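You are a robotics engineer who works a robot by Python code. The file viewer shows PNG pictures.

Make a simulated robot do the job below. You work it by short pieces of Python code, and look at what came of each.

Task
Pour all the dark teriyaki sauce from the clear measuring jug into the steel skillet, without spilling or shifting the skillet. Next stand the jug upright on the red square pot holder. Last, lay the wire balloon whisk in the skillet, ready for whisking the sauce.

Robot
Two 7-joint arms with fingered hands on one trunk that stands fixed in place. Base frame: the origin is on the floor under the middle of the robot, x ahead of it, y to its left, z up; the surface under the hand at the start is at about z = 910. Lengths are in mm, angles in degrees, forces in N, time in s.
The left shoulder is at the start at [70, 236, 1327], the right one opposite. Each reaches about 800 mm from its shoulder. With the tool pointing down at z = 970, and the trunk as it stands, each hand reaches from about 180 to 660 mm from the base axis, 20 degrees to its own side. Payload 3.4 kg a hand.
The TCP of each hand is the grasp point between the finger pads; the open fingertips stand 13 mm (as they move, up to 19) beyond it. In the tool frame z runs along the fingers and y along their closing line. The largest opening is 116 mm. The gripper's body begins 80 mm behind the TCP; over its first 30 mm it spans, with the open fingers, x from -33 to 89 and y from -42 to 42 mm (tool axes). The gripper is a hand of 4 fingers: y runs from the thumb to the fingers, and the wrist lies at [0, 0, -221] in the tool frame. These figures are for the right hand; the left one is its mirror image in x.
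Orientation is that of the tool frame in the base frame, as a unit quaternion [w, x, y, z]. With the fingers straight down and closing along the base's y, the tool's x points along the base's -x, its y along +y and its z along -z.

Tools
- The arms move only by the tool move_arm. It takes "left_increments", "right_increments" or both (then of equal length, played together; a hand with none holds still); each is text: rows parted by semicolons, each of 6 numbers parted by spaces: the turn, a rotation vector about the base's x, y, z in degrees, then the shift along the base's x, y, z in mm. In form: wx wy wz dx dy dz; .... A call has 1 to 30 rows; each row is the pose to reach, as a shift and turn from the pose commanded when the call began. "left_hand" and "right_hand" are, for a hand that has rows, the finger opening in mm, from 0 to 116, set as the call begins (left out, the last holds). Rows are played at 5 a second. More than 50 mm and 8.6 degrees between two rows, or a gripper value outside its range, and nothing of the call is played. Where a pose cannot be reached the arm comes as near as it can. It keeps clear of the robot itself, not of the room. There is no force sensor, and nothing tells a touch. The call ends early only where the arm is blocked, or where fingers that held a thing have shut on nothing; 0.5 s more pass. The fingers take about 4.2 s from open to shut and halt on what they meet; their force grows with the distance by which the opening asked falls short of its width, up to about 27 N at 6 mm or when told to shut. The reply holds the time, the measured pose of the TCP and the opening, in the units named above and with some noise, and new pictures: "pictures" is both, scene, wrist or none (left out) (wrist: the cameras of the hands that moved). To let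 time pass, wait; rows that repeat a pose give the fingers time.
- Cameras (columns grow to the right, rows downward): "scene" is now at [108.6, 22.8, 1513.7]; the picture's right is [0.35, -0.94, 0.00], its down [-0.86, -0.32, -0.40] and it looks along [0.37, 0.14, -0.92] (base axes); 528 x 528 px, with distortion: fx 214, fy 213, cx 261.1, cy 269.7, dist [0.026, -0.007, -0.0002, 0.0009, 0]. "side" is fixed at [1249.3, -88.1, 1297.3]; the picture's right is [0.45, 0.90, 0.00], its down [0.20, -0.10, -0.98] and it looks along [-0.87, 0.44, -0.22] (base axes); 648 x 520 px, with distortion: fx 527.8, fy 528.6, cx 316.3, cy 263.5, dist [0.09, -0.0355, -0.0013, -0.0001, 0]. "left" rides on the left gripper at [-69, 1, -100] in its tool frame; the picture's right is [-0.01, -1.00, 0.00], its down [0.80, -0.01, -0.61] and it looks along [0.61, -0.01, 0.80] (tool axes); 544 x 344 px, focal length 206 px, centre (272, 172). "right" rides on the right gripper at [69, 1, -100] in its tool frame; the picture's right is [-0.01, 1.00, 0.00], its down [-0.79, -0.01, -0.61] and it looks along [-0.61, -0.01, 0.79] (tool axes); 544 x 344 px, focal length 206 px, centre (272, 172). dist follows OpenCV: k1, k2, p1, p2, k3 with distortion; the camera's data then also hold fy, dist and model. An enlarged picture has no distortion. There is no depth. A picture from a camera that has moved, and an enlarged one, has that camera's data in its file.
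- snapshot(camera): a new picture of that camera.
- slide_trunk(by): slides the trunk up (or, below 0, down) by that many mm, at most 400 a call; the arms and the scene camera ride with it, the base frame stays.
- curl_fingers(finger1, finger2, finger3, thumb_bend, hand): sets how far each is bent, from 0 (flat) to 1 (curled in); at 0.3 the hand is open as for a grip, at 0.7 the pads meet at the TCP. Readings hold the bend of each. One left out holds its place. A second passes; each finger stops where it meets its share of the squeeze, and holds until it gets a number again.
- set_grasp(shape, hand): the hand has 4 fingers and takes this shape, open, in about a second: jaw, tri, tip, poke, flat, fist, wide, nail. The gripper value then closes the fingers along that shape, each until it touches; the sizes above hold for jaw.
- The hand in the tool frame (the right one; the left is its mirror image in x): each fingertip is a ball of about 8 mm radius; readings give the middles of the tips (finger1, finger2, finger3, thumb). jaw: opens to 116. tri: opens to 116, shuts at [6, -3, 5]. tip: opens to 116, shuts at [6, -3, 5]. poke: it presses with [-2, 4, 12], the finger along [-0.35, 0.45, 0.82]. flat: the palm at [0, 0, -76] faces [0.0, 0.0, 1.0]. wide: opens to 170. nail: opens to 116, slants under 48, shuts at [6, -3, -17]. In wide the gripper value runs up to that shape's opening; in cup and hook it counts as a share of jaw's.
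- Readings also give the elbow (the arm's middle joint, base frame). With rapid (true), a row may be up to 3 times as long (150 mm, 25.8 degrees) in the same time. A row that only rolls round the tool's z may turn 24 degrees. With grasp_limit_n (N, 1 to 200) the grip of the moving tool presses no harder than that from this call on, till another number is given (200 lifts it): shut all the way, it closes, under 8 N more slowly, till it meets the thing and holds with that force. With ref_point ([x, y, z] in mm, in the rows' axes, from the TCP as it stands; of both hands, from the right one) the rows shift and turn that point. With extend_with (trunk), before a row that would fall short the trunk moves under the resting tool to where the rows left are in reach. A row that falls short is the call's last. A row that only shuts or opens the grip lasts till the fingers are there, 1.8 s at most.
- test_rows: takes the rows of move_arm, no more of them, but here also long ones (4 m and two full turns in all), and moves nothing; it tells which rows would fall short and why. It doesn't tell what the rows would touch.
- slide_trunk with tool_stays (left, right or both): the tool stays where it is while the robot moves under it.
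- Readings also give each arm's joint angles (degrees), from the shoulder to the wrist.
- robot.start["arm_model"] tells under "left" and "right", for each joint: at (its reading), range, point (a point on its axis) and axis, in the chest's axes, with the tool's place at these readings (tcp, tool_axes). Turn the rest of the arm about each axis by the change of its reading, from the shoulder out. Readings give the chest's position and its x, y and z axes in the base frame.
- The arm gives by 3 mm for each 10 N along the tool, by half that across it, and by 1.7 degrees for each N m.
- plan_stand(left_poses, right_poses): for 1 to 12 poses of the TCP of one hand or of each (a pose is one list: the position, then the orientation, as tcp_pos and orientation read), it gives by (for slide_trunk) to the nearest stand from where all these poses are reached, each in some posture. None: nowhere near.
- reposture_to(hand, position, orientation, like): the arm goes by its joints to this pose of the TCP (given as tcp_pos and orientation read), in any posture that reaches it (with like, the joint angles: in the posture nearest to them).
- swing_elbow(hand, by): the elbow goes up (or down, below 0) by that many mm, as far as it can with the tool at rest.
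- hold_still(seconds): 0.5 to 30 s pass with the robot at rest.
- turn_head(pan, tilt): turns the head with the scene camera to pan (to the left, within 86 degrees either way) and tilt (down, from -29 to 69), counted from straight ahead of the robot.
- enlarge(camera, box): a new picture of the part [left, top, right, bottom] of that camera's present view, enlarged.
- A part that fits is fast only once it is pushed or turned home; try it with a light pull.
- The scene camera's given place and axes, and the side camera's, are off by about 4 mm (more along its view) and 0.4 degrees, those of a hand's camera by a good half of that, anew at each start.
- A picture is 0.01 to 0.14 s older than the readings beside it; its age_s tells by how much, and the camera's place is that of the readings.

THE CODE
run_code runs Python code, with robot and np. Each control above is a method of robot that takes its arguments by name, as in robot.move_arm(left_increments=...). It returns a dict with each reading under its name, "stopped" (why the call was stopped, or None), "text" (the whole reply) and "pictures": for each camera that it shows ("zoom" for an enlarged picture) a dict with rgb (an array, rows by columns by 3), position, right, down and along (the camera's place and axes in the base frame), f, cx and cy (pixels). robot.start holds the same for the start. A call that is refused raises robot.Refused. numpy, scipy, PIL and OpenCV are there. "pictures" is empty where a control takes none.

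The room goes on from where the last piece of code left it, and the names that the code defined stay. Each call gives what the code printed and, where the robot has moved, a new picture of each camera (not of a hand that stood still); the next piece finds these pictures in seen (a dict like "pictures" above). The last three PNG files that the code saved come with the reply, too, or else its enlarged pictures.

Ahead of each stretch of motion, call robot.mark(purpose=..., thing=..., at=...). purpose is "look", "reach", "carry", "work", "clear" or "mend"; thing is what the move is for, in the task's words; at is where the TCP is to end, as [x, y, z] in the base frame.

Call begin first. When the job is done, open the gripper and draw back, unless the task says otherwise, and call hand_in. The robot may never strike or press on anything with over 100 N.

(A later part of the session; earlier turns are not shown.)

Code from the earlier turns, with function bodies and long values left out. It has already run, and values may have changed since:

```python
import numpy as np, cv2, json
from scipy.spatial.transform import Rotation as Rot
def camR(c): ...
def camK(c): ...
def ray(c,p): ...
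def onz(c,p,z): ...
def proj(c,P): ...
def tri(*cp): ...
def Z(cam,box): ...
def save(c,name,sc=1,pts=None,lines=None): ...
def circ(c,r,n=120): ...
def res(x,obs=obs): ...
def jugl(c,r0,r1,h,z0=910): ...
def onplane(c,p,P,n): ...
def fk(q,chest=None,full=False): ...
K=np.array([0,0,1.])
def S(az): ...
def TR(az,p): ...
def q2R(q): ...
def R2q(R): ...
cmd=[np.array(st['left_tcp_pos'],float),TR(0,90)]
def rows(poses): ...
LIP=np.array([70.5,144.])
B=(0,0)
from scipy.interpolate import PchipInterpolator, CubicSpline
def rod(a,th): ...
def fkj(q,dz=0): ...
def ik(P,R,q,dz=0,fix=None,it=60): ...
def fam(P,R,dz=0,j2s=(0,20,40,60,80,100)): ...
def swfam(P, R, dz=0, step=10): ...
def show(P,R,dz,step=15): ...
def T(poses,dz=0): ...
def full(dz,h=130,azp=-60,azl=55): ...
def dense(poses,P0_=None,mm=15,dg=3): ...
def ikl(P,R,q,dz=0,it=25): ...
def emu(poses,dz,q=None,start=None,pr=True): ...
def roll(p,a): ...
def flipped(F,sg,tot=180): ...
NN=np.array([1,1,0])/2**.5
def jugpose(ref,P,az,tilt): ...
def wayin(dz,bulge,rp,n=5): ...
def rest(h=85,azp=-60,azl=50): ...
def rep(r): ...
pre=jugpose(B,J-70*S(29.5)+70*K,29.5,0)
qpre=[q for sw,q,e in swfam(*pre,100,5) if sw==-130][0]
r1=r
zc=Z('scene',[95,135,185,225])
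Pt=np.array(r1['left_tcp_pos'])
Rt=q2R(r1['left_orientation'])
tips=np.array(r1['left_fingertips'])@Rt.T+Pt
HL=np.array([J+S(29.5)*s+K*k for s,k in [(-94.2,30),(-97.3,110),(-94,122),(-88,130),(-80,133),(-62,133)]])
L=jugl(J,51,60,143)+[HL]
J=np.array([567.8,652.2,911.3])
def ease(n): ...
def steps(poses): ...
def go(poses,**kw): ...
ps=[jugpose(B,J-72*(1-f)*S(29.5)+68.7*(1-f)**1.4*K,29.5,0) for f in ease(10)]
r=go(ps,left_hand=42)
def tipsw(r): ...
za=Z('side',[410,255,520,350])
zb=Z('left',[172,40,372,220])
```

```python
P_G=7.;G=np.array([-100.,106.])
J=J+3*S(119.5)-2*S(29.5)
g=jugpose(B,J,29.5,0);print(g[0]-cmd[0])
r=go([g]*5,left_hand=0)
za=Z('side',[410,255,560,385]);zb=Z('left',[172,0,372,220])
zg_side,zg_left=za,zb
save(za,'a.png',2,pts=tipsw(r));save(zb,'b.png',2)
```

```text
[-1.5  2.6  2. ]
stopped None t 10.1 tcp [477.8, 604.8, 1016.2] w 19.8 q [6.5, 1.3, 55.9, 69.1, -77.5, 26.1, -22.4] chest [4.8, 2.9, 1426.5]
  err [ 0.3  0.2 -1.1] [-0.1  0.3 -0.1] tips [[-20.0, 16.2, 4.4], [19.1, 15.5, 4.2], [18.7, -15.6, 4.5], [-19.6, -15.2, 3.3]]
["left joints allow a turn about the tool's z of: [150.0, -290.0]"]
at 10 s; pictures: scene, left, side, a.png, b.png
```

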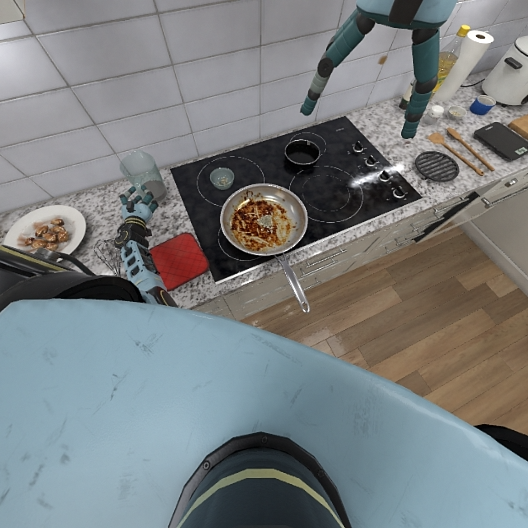

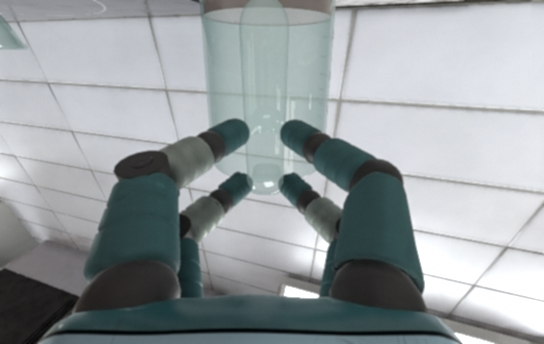

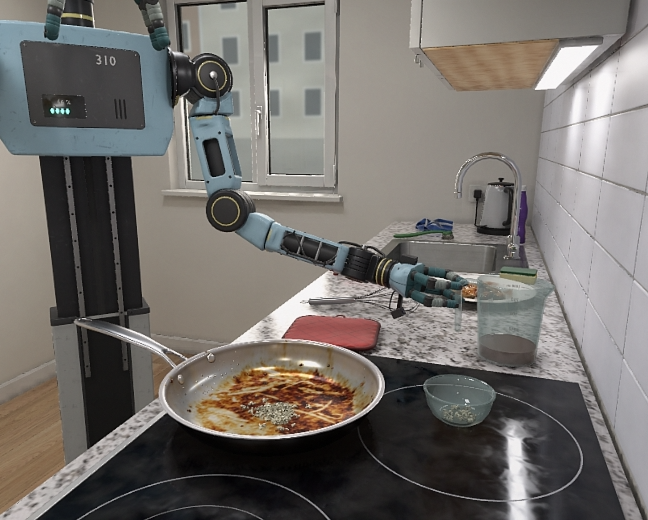

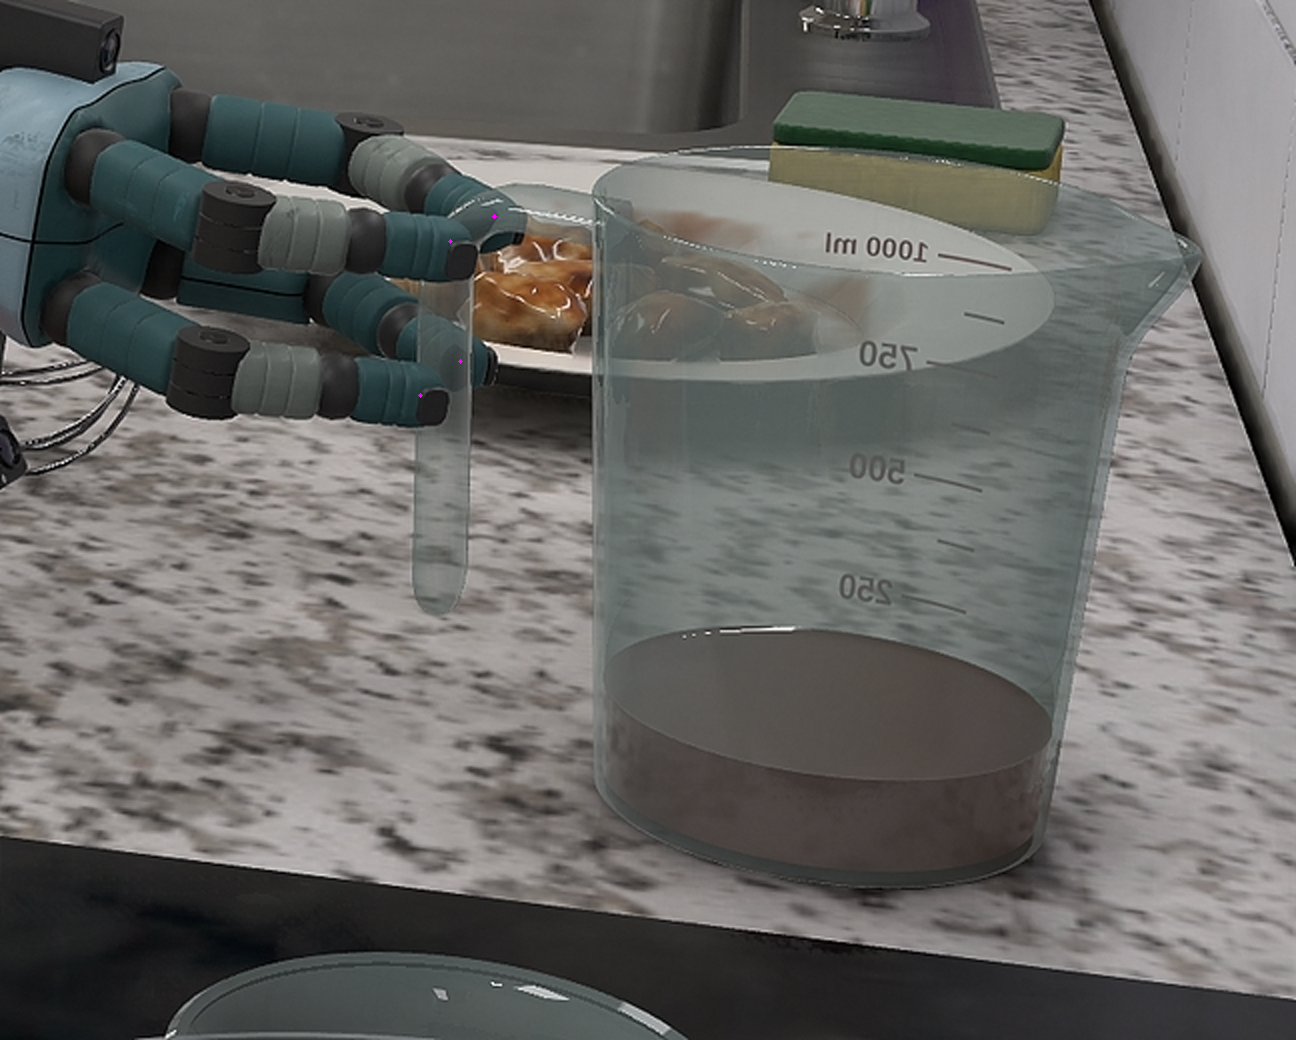

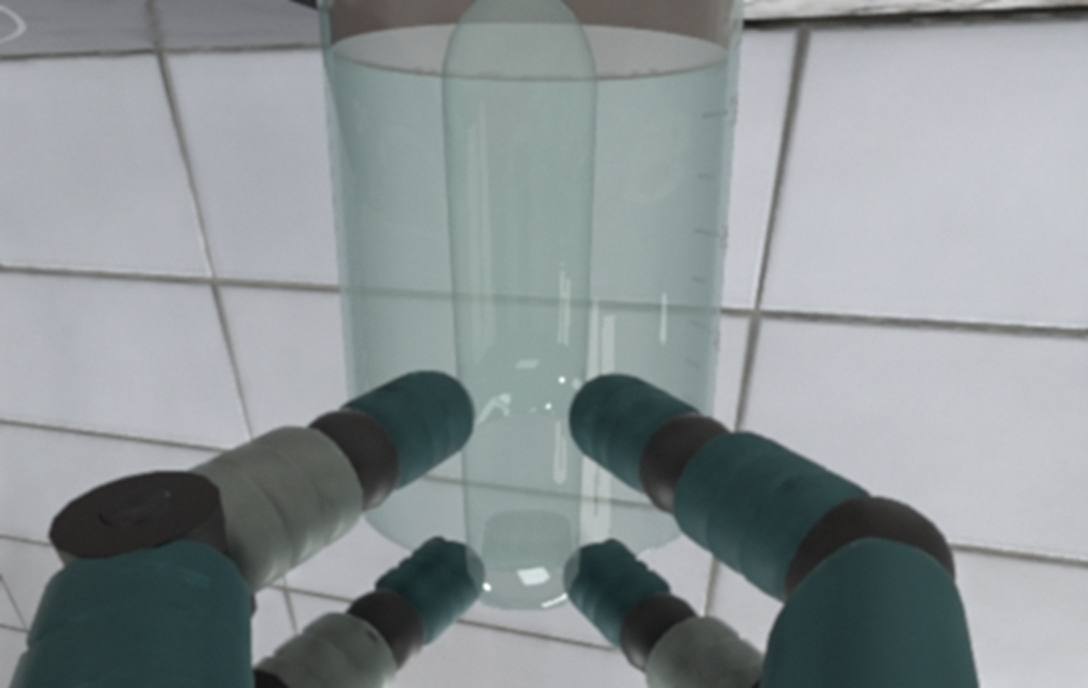

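```python
rg=r
robot.mark(purpose='carry',thing='clear measuring jug',at=[480,330,1150])
ps=[jugpose(B,J+40*f*K,29.5,0) for f in ease(6)]
r=go(ps)
def jugframe(r,dt=0):
    R=q2R(r['left_orientation']);P=np.array(r['left_tcp_pos'])
    Rg=q2R(rg['left_orientation']);Pg=np.array(rg['left_tcp_pos'])
    M=R@Rot.from_euler('y',-dt,degrees=True).as_matrix()@Rg.T
    return lambda X:(np.array(X)-Pg)@M.T+P
SOFF=np.array([566,651,910.])-J   # side camera offset
JL=jugl(J,51,60,143,J[2])[:2]+[np.array([J+60*S(29.5+a)+143*K if a else J+70.5*S(29.5)+144*K for a in (-25,0,25)])]
za=Z('side',[410,235,560,365]);zb=Z('left',[172,0,372,220])
f=jugframe(r)
save(za,'a.png',2,lines=[f(l)+SOFF for l in JL]);save(zb,'b.png',2)
```

```text
stopped None t 12.0 tcp [478.2, 605.7, 1056.8] w 20.3 q [-0.8, 3.4, 47.5, 80.4, -87.1, 18.3, -2.2] chest [4.5, 1.8, 1426.6]
  err [ 0.7  1.1 -0.5] [-0.4  0.4 -0. ] tips [[-20.0, 16.2, 4.4], [19.1, 15.5, 4.2], [19.0, -15.8, 4.6], [-19.6, -15.2, 3.3]]
["left joints allow a turn about the tool's z of: [170.0, -300.0]"]
at 12 s; pictures: scene, left, side, a.png, b.png
```

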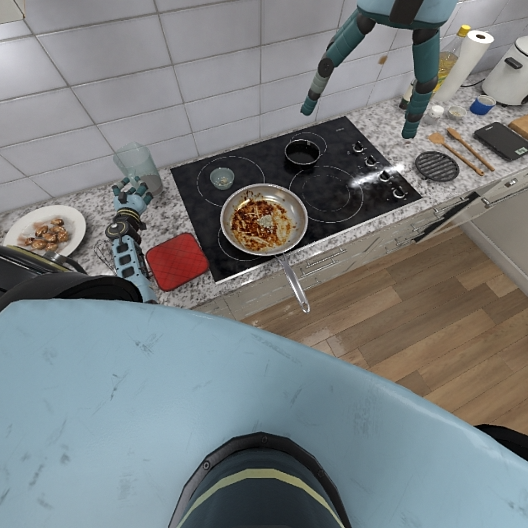

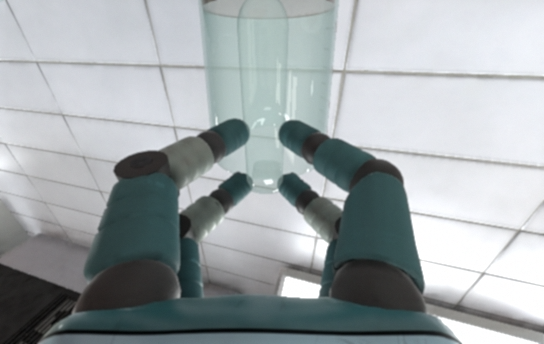

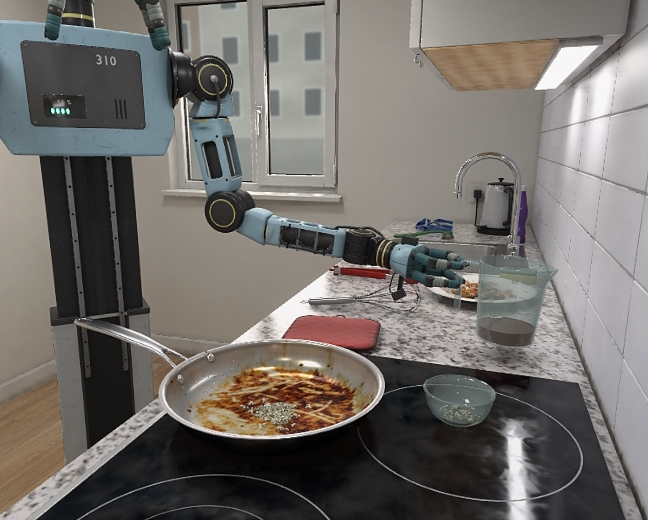

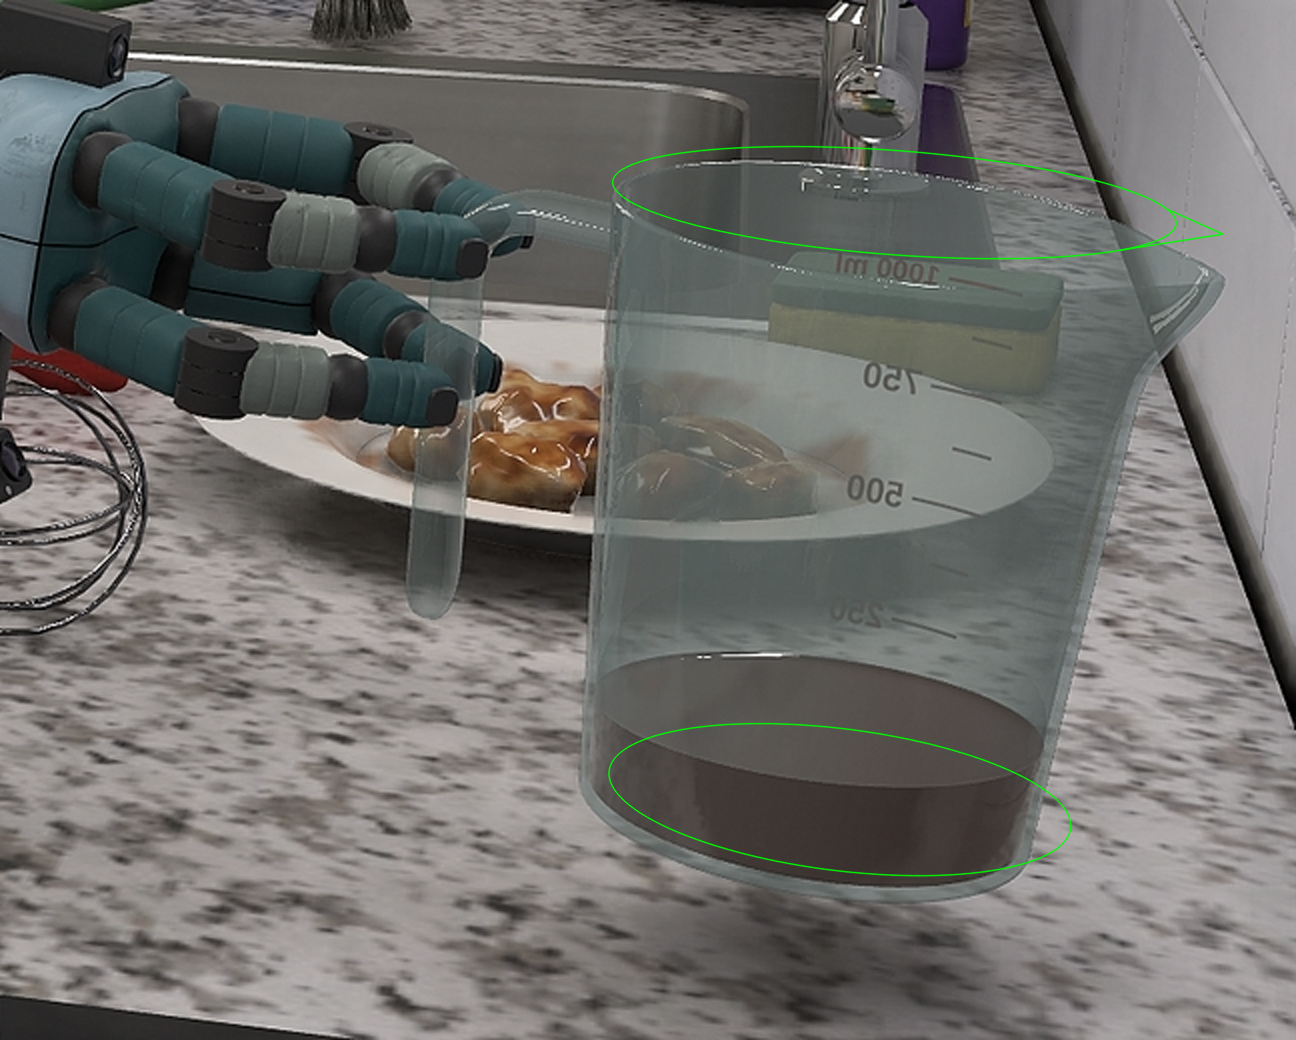

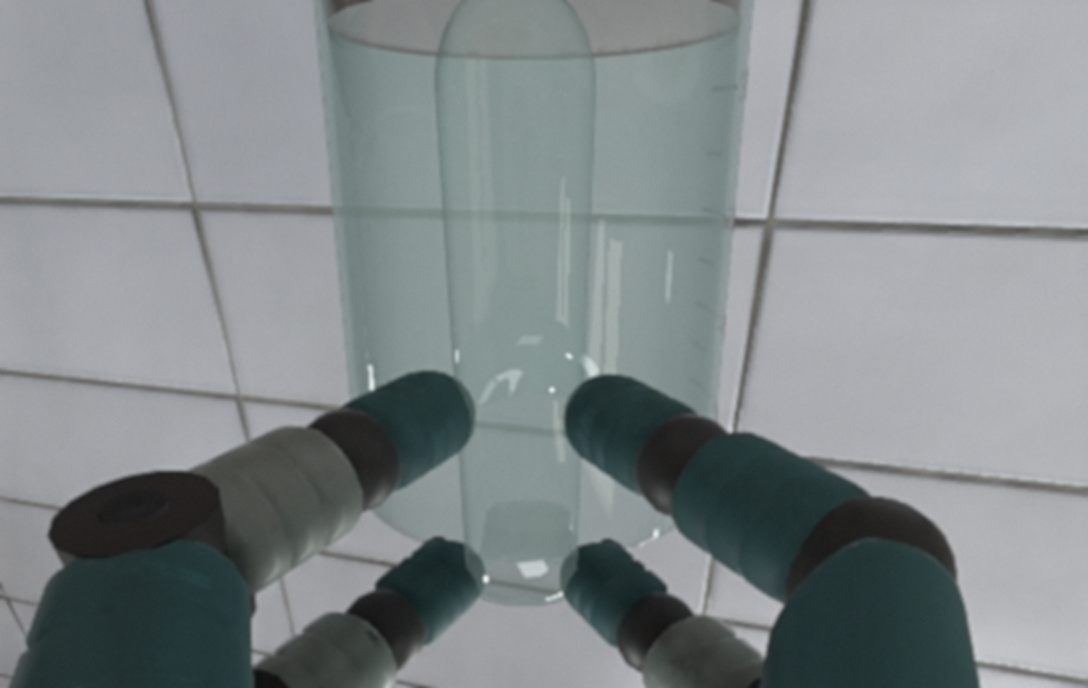

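```python
za0=za
r=robot.hold_still(seconds=0.6);rep(r)
za=Z('side',[410,235,560,365]);f=jugframe(r)
save(za,'a.png',2,lines=[f(l)+SOFF for l in JL])
```

```text
stopped None t 12.6 tcp [478.1, 605.6, 1056.8] w 20.3 q [-0.3, 2.9, 48.3, 80.1, -85.7, 19.0, -4.7] chest [4.5, 1.7, 1426.6]
  err [ 0.6  1.  -0.5] [0.1 0.1 0.1] tips [[-20.0, 16.2, 4.4], [19.1, 15.5, 4.2], [19.0, -15.8, 4.6], [-19.6, -15.2, 3.3]]
at 13 s; pictures: scene, side, a.png
```

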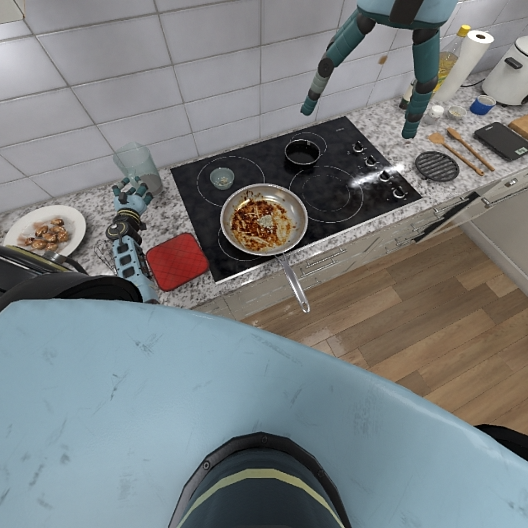

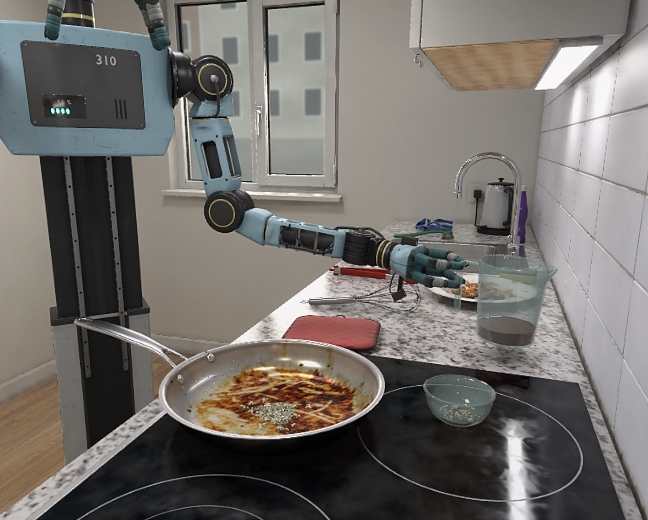

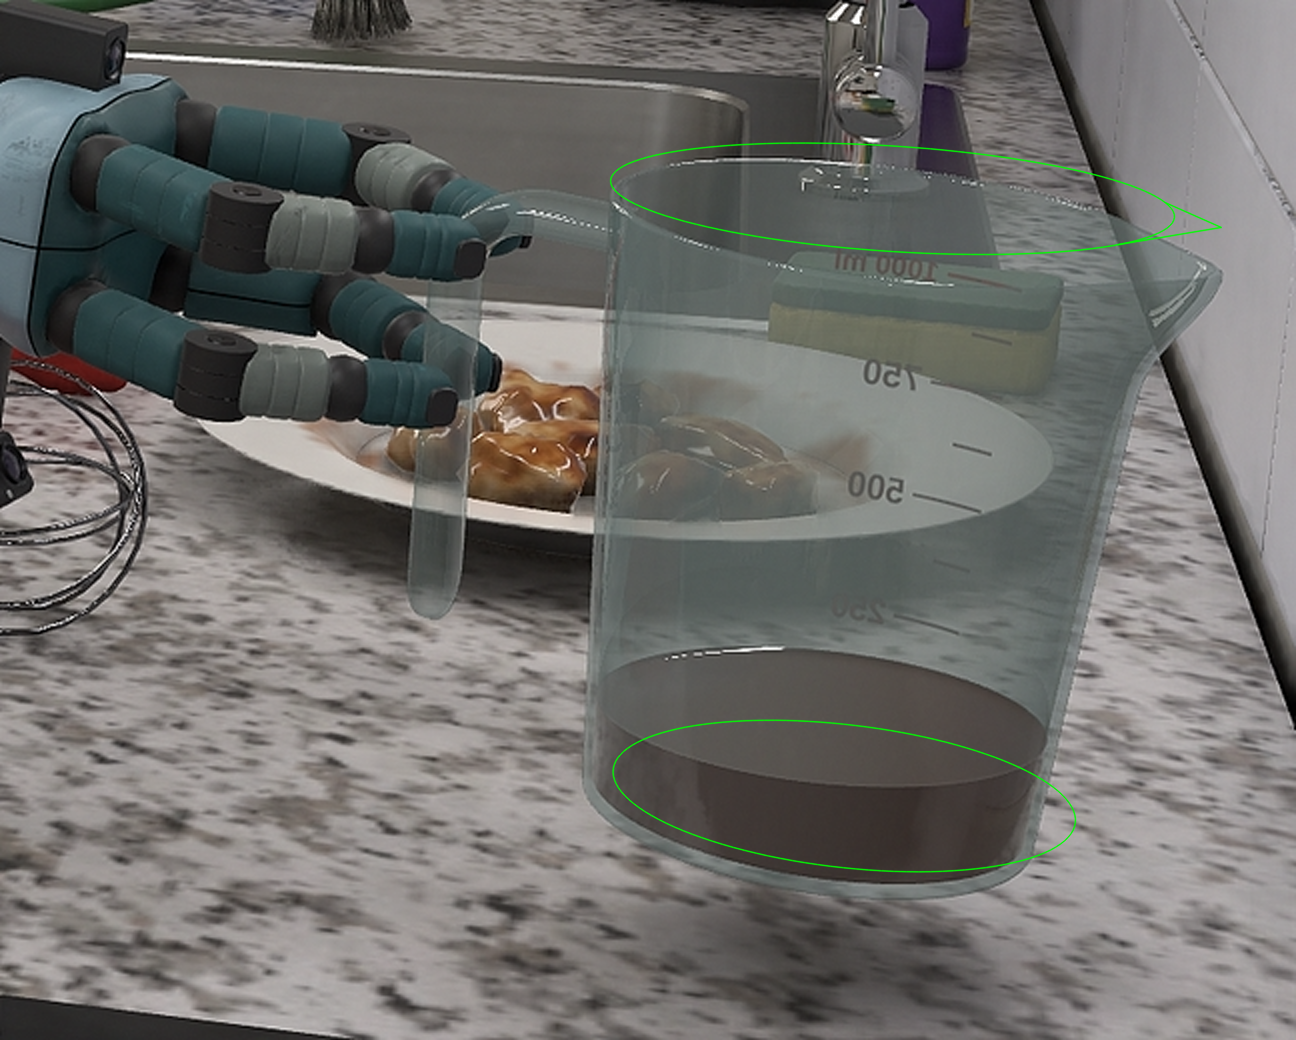

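```python
P_G=4.
def lip_of(P,R):
    z=R[:,2];y=-R[:,1];az=np.degrees(np.arctan2(y[1],y[0]))-90;s=S(az);t=np.degrees(np.arctan2(-z[2],z@s))-P_G;tr=np.radians(t)
    d=s*np.cos(tr)-K*np.sin(tr);u=s*np.sin(tr)+K*np.cos(tr)
    return np.r_[P+d*(LIP[0]-G[0])+u*(LIP[1]-G[1]),az,t]
def LP(v): return jugpose(LIP,v[:3],v[3],v[4])
def jugpts(v,X):
    t=np.radians(v[4]);s=S(v[3]);d=s*np.cos(t)-K*np.sin(t);u=s*np.sin(t)+K*np.cos(t)
    return v[:3]+(np.array(X)-[LIP[0],0,LIP[1]])@np.array([d,S(v[3]+90),u])
JX=np.concatenate([circ([0,0,k],51+9*k/143,48) for k in np.linspace(0,143,15)]+[[[70.5,0,144]]])
RIM=circ([580,180,964],160,240);BOWL=circ([707,412,960],55,60)
from scipy.spatial import cKDTree
def clr(v):
    X=jugpts(v,JX);return [round(cKDTree(RIM).query(X)[0].min()),round(cKDTree(BOWL).query(X)[0].min()),round(X[:,2].min()),round(988-(X@NN).max())]
gx,gy,gz=np.meshgrid(np.arange(-59,60,2.),np.arange(-59,60,2.),np.arange(4,143,2.));m=np.hypot(gx,gy)<49+9*gz/143
for t in (50,55,60,65,70,75,80,85):
    tr=np.radians(t);hh=gz*np.cos(tr)-gx*np.sin(tr);lv=max(144*np.cos(tr)-69*np.sin(tr),120*np.cos(tr)-55.5*np.sin(tr));print(t,round((m&(hh<lv)).sum()*8/1000),'ml')
def spl(ts,vs):
    ts=np.array(ts,float);vs=np.array(vs,float)
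    p=PchipInterpolator(np.r_[-1,ts,ts[-1]+1],np.r_[vs[:1],vs,vs[-1:]]);return p(np.arange(1,int(ts[-1])+1))
AZP=-55;C=np.array([580,180,0.]);sp=S(AZP)
Lk=lambda b,z,t:np.r_[C+[-5,0,0]-b*sp+z*K,AZP,t]
v0=lip_of(*cmd);print(v0)
V1=spl([0,6,12,18,22,27],[v0,[635,620,1135,17,5],[625,445,1135,-15,13],[590,265,1105,-44,30],[570,210,1072,-53,43],Lk(22,1042,54)])
for v in V1: print(v,clr(v),LP(v)[0])
V2=spl([0,6,14,22,30],[Lk(22,1042,54),Lk(26,1012,66),Lk(29,997,73),Lk(32,987,80),Lk(35,980,88)])
V3=spl([0,12],[Lk(35,980,88),Lk(45,978,110)])
for v in list(V2[::4])+list(V3[::4]): print(v,clr(v))
print(steps([LP(v) for v in V1]).max(0),T([LP(v) for v in list(V1[::2])+list(V2[4::5])+list(V3[3::4])]))
```

```text
50 502 ml
55 381 ml
60 268 ml
65 193 ml
70 131 ml
75 78 ml
80 36 ml
85 7 ml
[ 627.5  689.4 1086.3   29.5    3. ]
[ 628.   686.6 1089.9   29.     3.1] [258, 172, 947, 58] [ 477.3  603.1 1061.1]
[ 629.4  678.8 1098.9   27.6    3.3] [252, 167, 956, 63] [ 476.6  598.9 1070.8]
[ 631.2  667.1 1110.7   25.5    3.6] [243, 160, 968, 70] [ 475.5  592.9 1083.4]
[ 633.   652.7 1122.4   22.9    4. ] [232, 152, 980, 79] [ 473.9  585.5 1096.4]
[ 634.4  636.6 1131.4   20.     4.5] [220, 145, 989, 89] [ 471.9  577.5 1106.8]
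[ 635.  620. 1135.   17.    5.] [209, 137, 993, 101] [ 469.4  569.4 1112. ]
[ 634.6  599.6 1135.    13.3    5.7] [194, 128, 994, 115] [ 465.8  559.9 1114.2]
[ 633.6  573.1 1135.     8.3    6.7] [175, 118, 994, 131] [ 461.6  548.  1117.3]
[ 631.9  542.3 1135.     2.6    8. ] [154, 108, 995, 150] [ 458.   534.5 1121.2]
[ 629.9  509.3 1135.    -3.5    9.6] [133, 101, 996, 169] [ 455.8  520.  1125.8]
[ 627.5  476.2 1135.    -9.5   11.2] [112, 96, 998, 188] [ 455.3  505.1 1130.9]
[ 625.  445. 1135.  -15.   13.] [95, 93, 999, 206] [ 456.3  490.2 1136.3]
[ 621.4  413.7 1133.7  -20.3   15.1] [78, 93, 1000, 225] [ 457.6  474.1 1141.4]
[ 616.   380.2 1130.   -25.7   17.7] [61, 96, 999, 246] [ 459.2  455.7 1145.6]
[ 609.6  346.6 1124.7  -31.1   20.6] [46, 102, 997, 268] [ 461.4  435.9 1149.1]
[ 602.7  314.9 1118.4  -36.1   23.7] [35, 109, 994, 289] [ 464.1  415.8 1152.1]
[ 596.   287.  1111.6  -40.5   26.9] [28, 116, 992, 309] [ 467.2  396.9 1154.8]
[ 590.  265. 1105.  -44.   30.] [26, 123, 990, 325] [ 470.1  380.8 1157.3]
[ 584.3  246.8 1097.6  -47.    33.2] [25, 129, 988, 338] [ 472.8  366.3 1159.3]
[ 578.5  230.4 1088.8  -49.7   36.7] [24, 135, 985, 351] [ 475.3  351.9 1160.3]
[ 573.5  217.5 1079.9  -51.8   40.1] [24, 140, 982, 361] [ 477.6  339.2 1160.5]
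[ 570.  210. 1072.  -53.   43.] [22, 143, 980, 365] [ 479.4  330.3 1160.5]
[ 567.7  206.1 1064.4  -53.7   45.8] [20, 146, 978, 367] [ 481.1  323.7 1160.2]
[ 565.6  202.8 1056.4  -54.2   48.8] [17, 148, 976, 369] [ 483.2  317.1 1159.6]
[ 563.9  200.2 1049.2  -54.6   51.4] [14, 149, 975, 371] [ 485.2  311.2 1158.7]
[ 562.8  198.6 1044.   -54.9   53.3] [12, 150, 974, 372] [ 486.7  306.9 1157.9]
[ 562.4  198.  1042.   -55.    54. ] [12, 150, 973, 372] [ 487.3  305.3 1157.6]
[ 562.3  198.2 1040.2  -55.    54.7] [11, 150, 973, 372]
[ 560.5  200.8 1016.2  -55.    64.2] [10, 149, 971, 372]
[ 559.4  202.3 1005.   -55.    69.1] [11, 149, 972, 371]
[558.6 203.5 998.5 -55.   72.2] [12, 149, 973, 371]
[557.7 204.7 992.8 -55.   75.6] [16, 148, 976, 371]
[556.9 205.9 988.1 -55.   79.1] [19, 149, 980, 372]
[555.8 207.4 983.6 -55.   83.6] [24, 150, 984, 372]
[555.  208.6 980.2 -55.   87.8] [30, 151, 980, 372]
[554.8 208.8 980.  -55.   88.4] [31, 151, 980, 372]
[552.8 211.8 979.2 -55.   96.3] [46, 154, 979, 374]
[550.1 215.6 978.3 -55.  106.6] [63, 158, 978, 376]
[20.5  6.3] every row is in reach
at 13 s; pictures: scene, side
```

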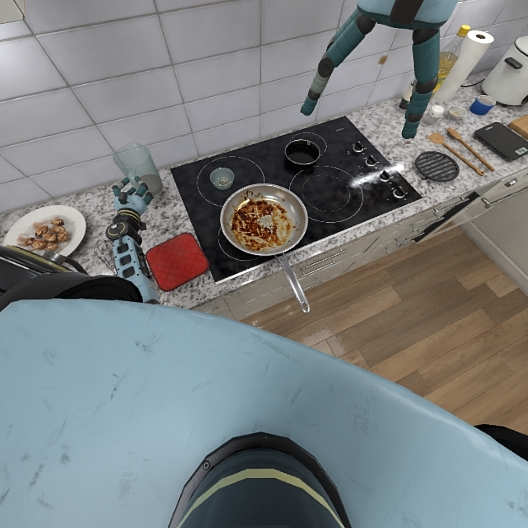

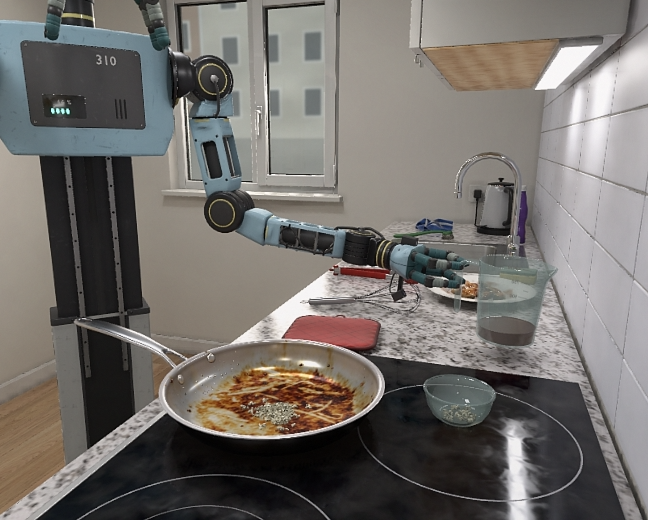

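```python
V1=spl([0,7,13,19,23,28],[v0,[635,620,1137,17,6],[625,445,1135,-15,15],[590,265,1108,-44,31],[570,210,1078,-53,43],Lk(20,1052,54)])
print([clr(v)[0] for v in V1])
robot.mark(purpose='carry',thing='clear measuring jug',at=LP(V1[-1])[0].round().tolist())
r=go([LP(v) for v in V1])
za=Z('side',[130,220,400,460]);zc=Z('scene',[190,140,320,270]);f=jugframe(r,-3)
save(za,'a.png',2,lines=[f(l) for l in JL]);save(zc,'b.png',2)
```

```text
[258, 254, 247, 239, 229, 219, 209, 195, 176, 156, 135, 115, 98, 81, 65, 50, 39, 33, 31, 30, 29, 28, 27, 26, 24, 22, 22, 21]
stopped None t 19.1 tcp [488.5, 304.6, 1167.0] w 20.3 q [11.1, 53.7, -2.4, 107.4, -103.2, 83.1, 53.1] chest [4.8, 1.7, 1426.6]
  err [ 0.1  0.9 -0.6] [ 0.2 -0.3 -0.2] tips [[-19.5, 14.9, 3.7], [19.1, 15.5, 4.2], [19.0, -15.8, 4.6], [-19.6, -15.2, 3.3]]
["left joints allow a turn about the tool's z of: [220.0, -130.0]"]
at 19 s; pictures: scene, left, side, a.png, b.png
```

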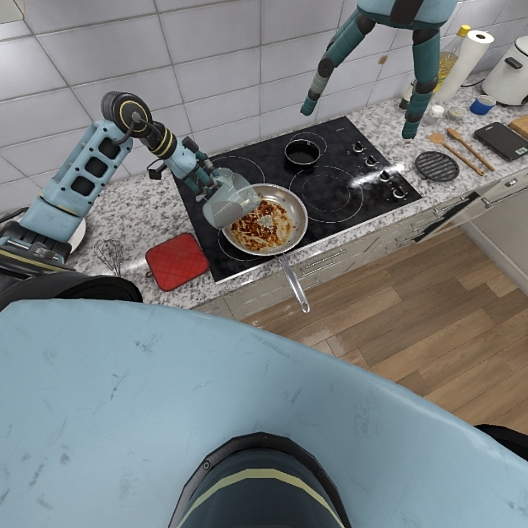

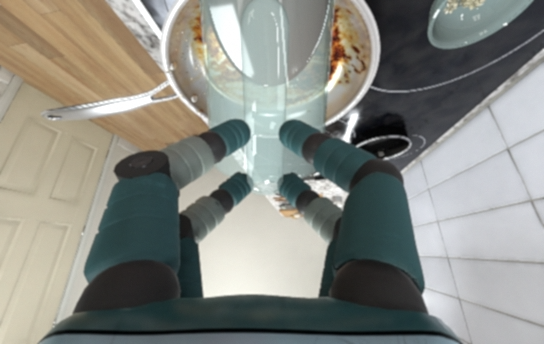

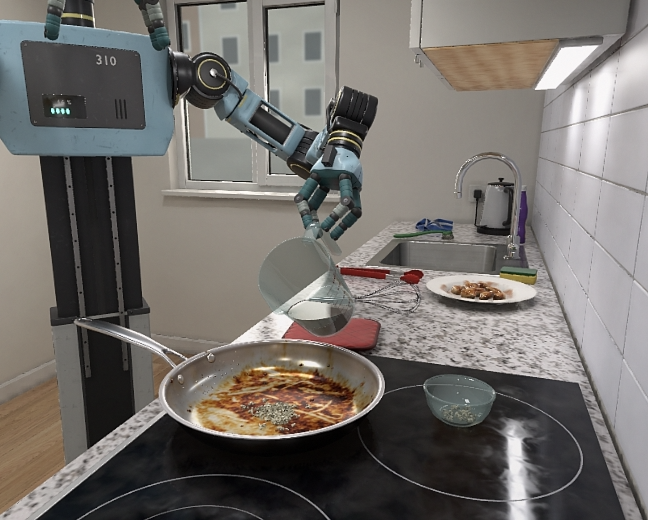

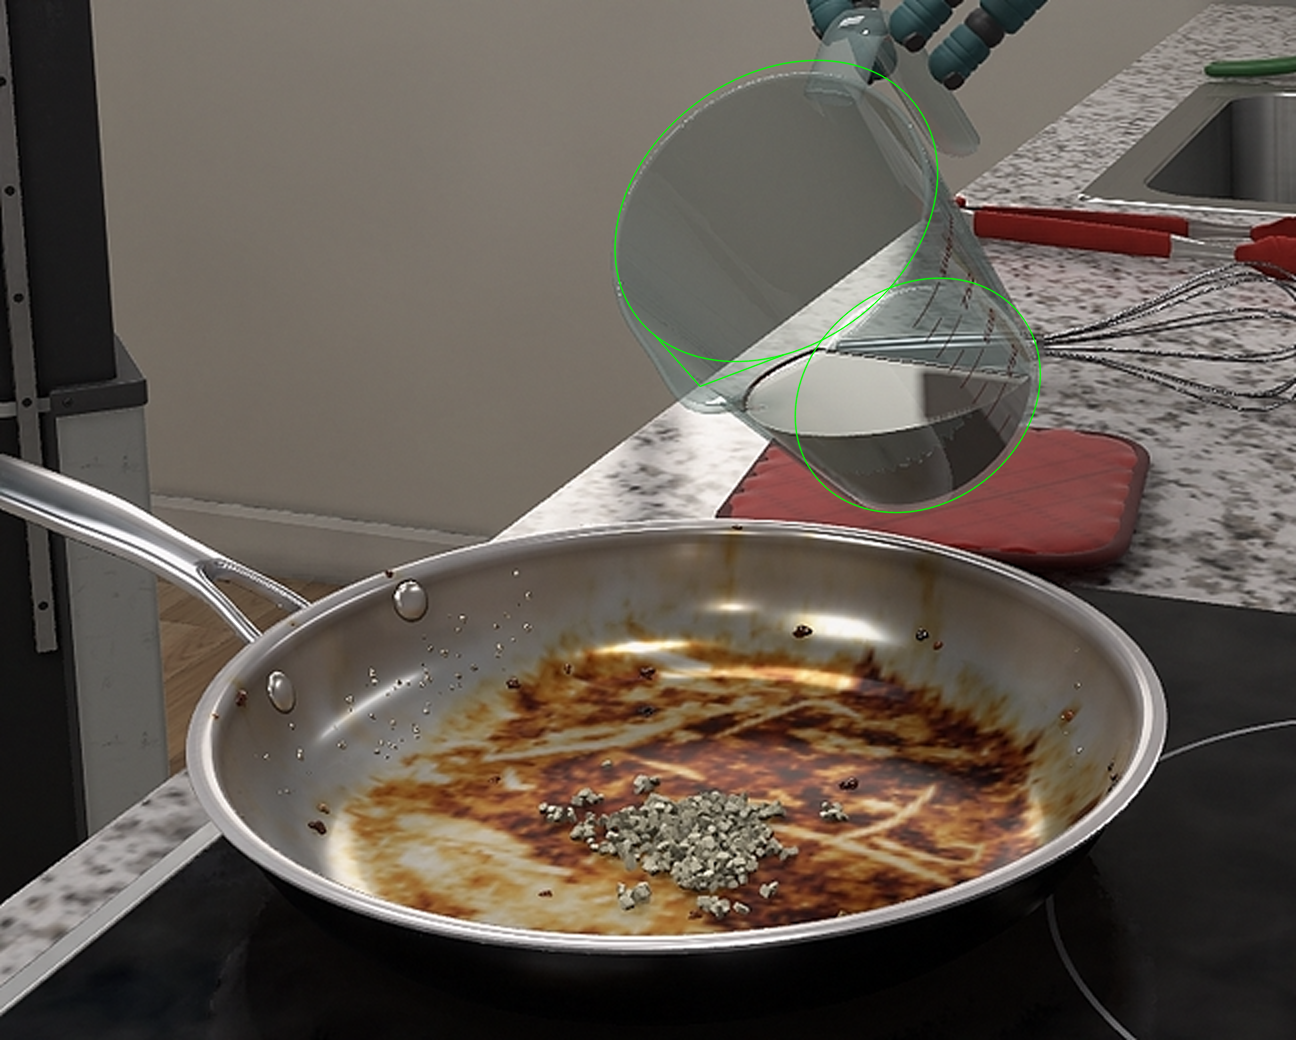

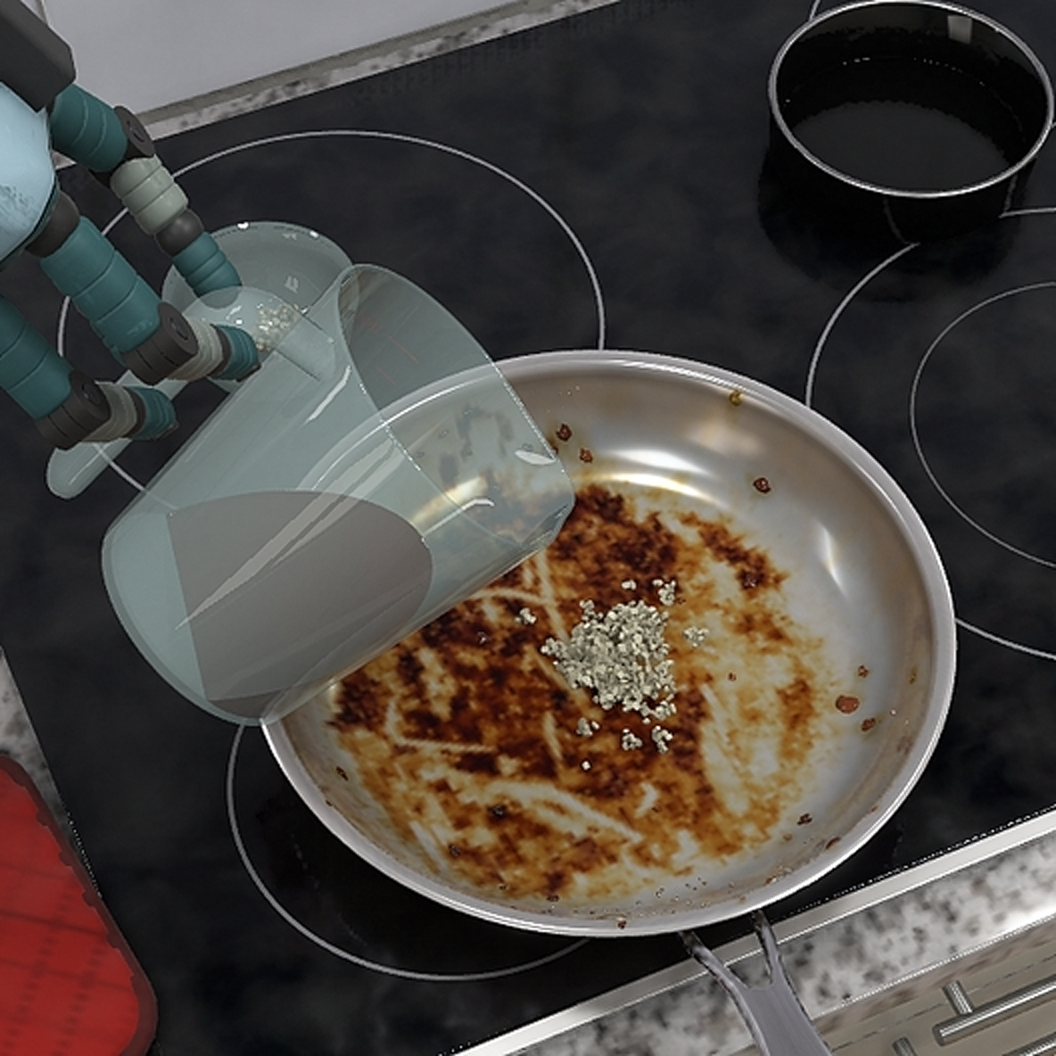

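```python
f=jugframe(r,3)
save(za,'a.png',2,lines=[f(l) for l in JL]+[RIM],pts=[V1[-1][:3]])
print('lip',tri((za,(352,205)),(zc,(286,250))),V1[-1],f(JL[2])[1])
V2=spl([0,6,14,22,30],[Lk(20,1052,54),Lk(22,1022,65),Lk(24,1006,72),Lk(26,992,79),Lk(29,982,87)])
V3=spl([0,14],[Lk(29,982,87),Lk(40,978,114)])
print([clr(v)[0] for v in V2],T([LP(v) for v in list(V2[2::3])+list(V3)]))
```

```text
lip (array([ 563.2,  194.1, 1056.7]), [2.0, 2.0]) [ 563.5  196.4 1052.   -55.    54. ] [ 564.9  196.6 1053.1]
[20, 19, 17, 16, 15, 15, 16, 16, 16, 17, 17, 18, 18, 19, 19, 19, 19, 19, 20, 20, 21, 21, 22, 24, 25, 27, 28, 29, 30, 30] every row is in reach
at 19 s; pictures: scene, side, a.png
```

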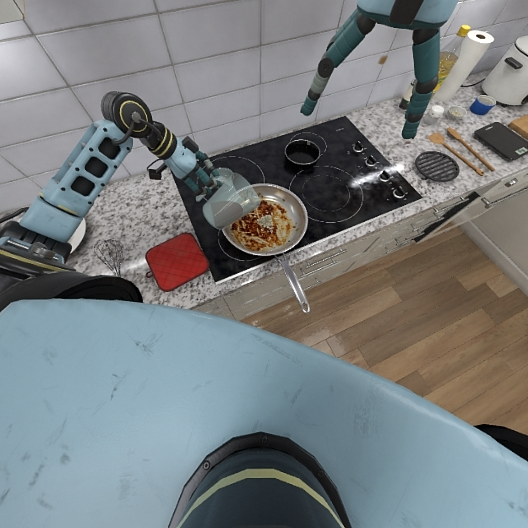

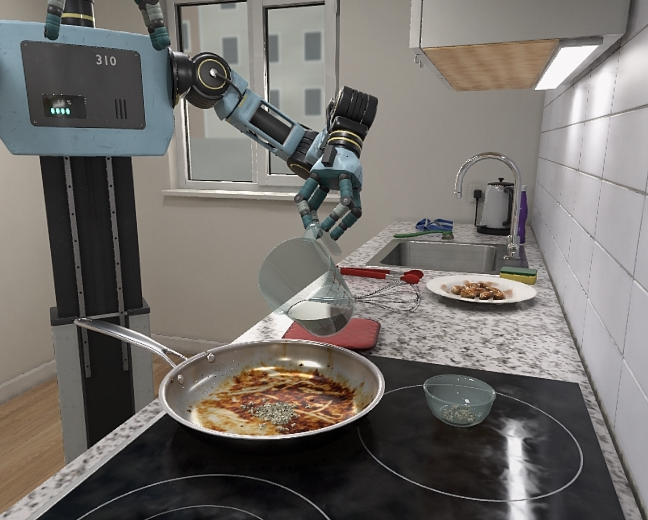

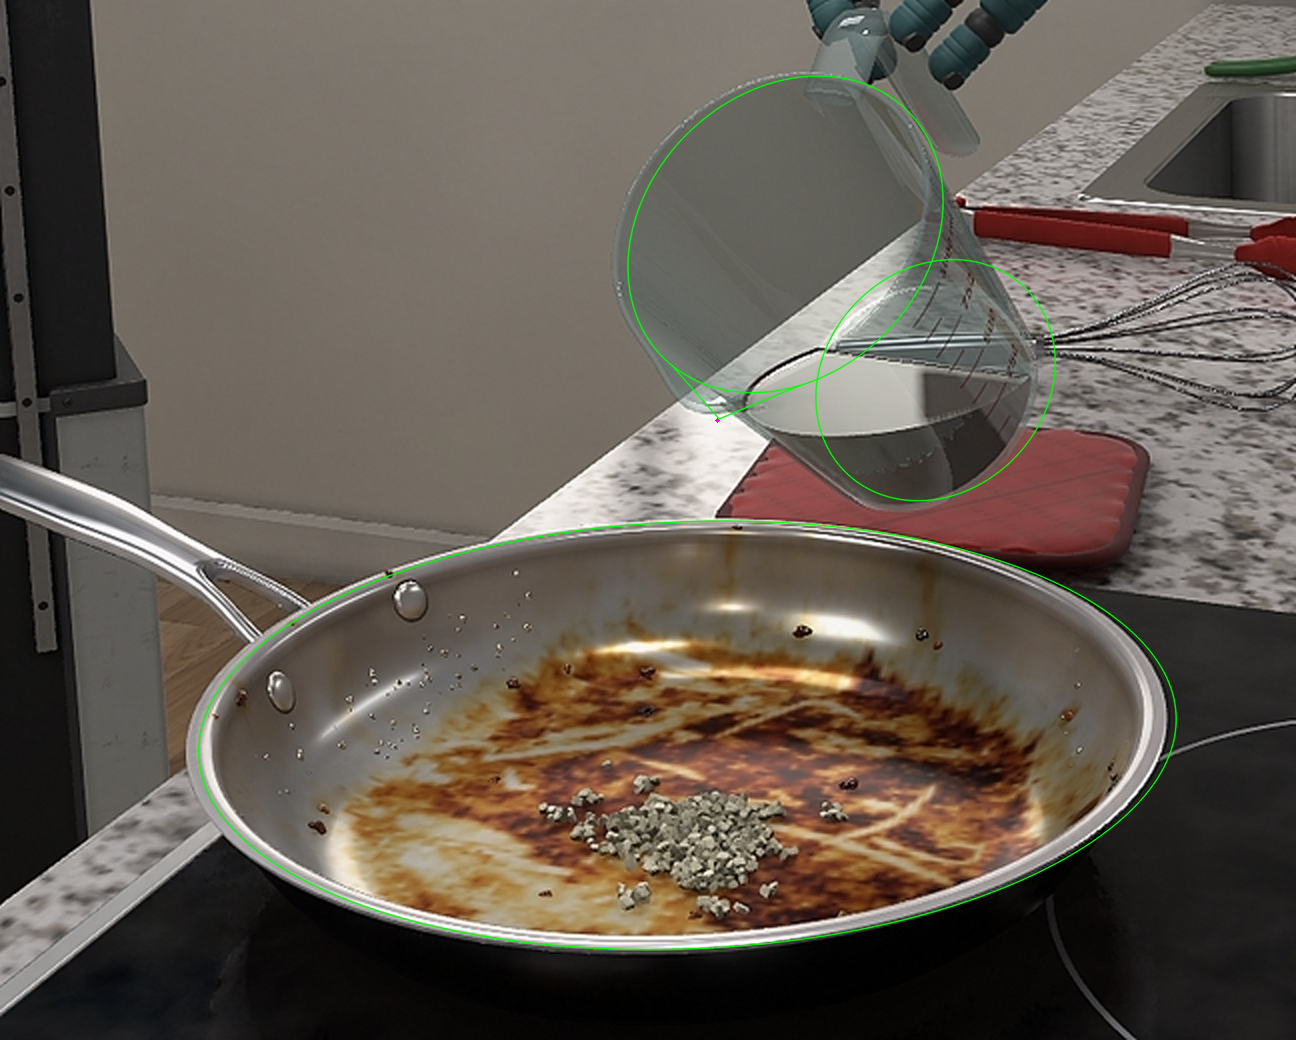

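```python
V2=spl([0,6,14,22,30],[Lk(20,1052,54),Lk(22,1027,65),Lk(24,1009,72),Lk(26,994,79),Lk(29,982,87)])
robot.mark(purpose='work',thing='pour the teriyaki sauce into the steel skillet',at=LP(V3[-1])[0].round().tolist())
r=go([LP(v) for v in V2])
za=Z('side',[130,220,400,460]);zc=Z('scene',[190,140,320,270]);f=jugframe(r,1.5)
save(za,'a.png',2);save(zc,'b.png',2)
```

```text
stopped None t 25.6 tcp [531.7, 241.0, 1150.3] w 16.5 q [55.5, 37.9, -49.4, 86.0, -119.0, 104.6, 69.8] chest [4.0, 0.7, 1428.0]
  err [ 0.2 -1.2  0. ] [-0.2 -0.1  0.1] tips [[-18.5, 9.5, 3.2], [19.3, 15.2, 3.8], [18.2, -15.8, 3.6], [-18.3, -11.5, 2.5]]
["left joints allow a turn about the tool's z of: [240.0, -110.0]"]
at 26 s; pictures: scene, left, side, a.png, b.png
```

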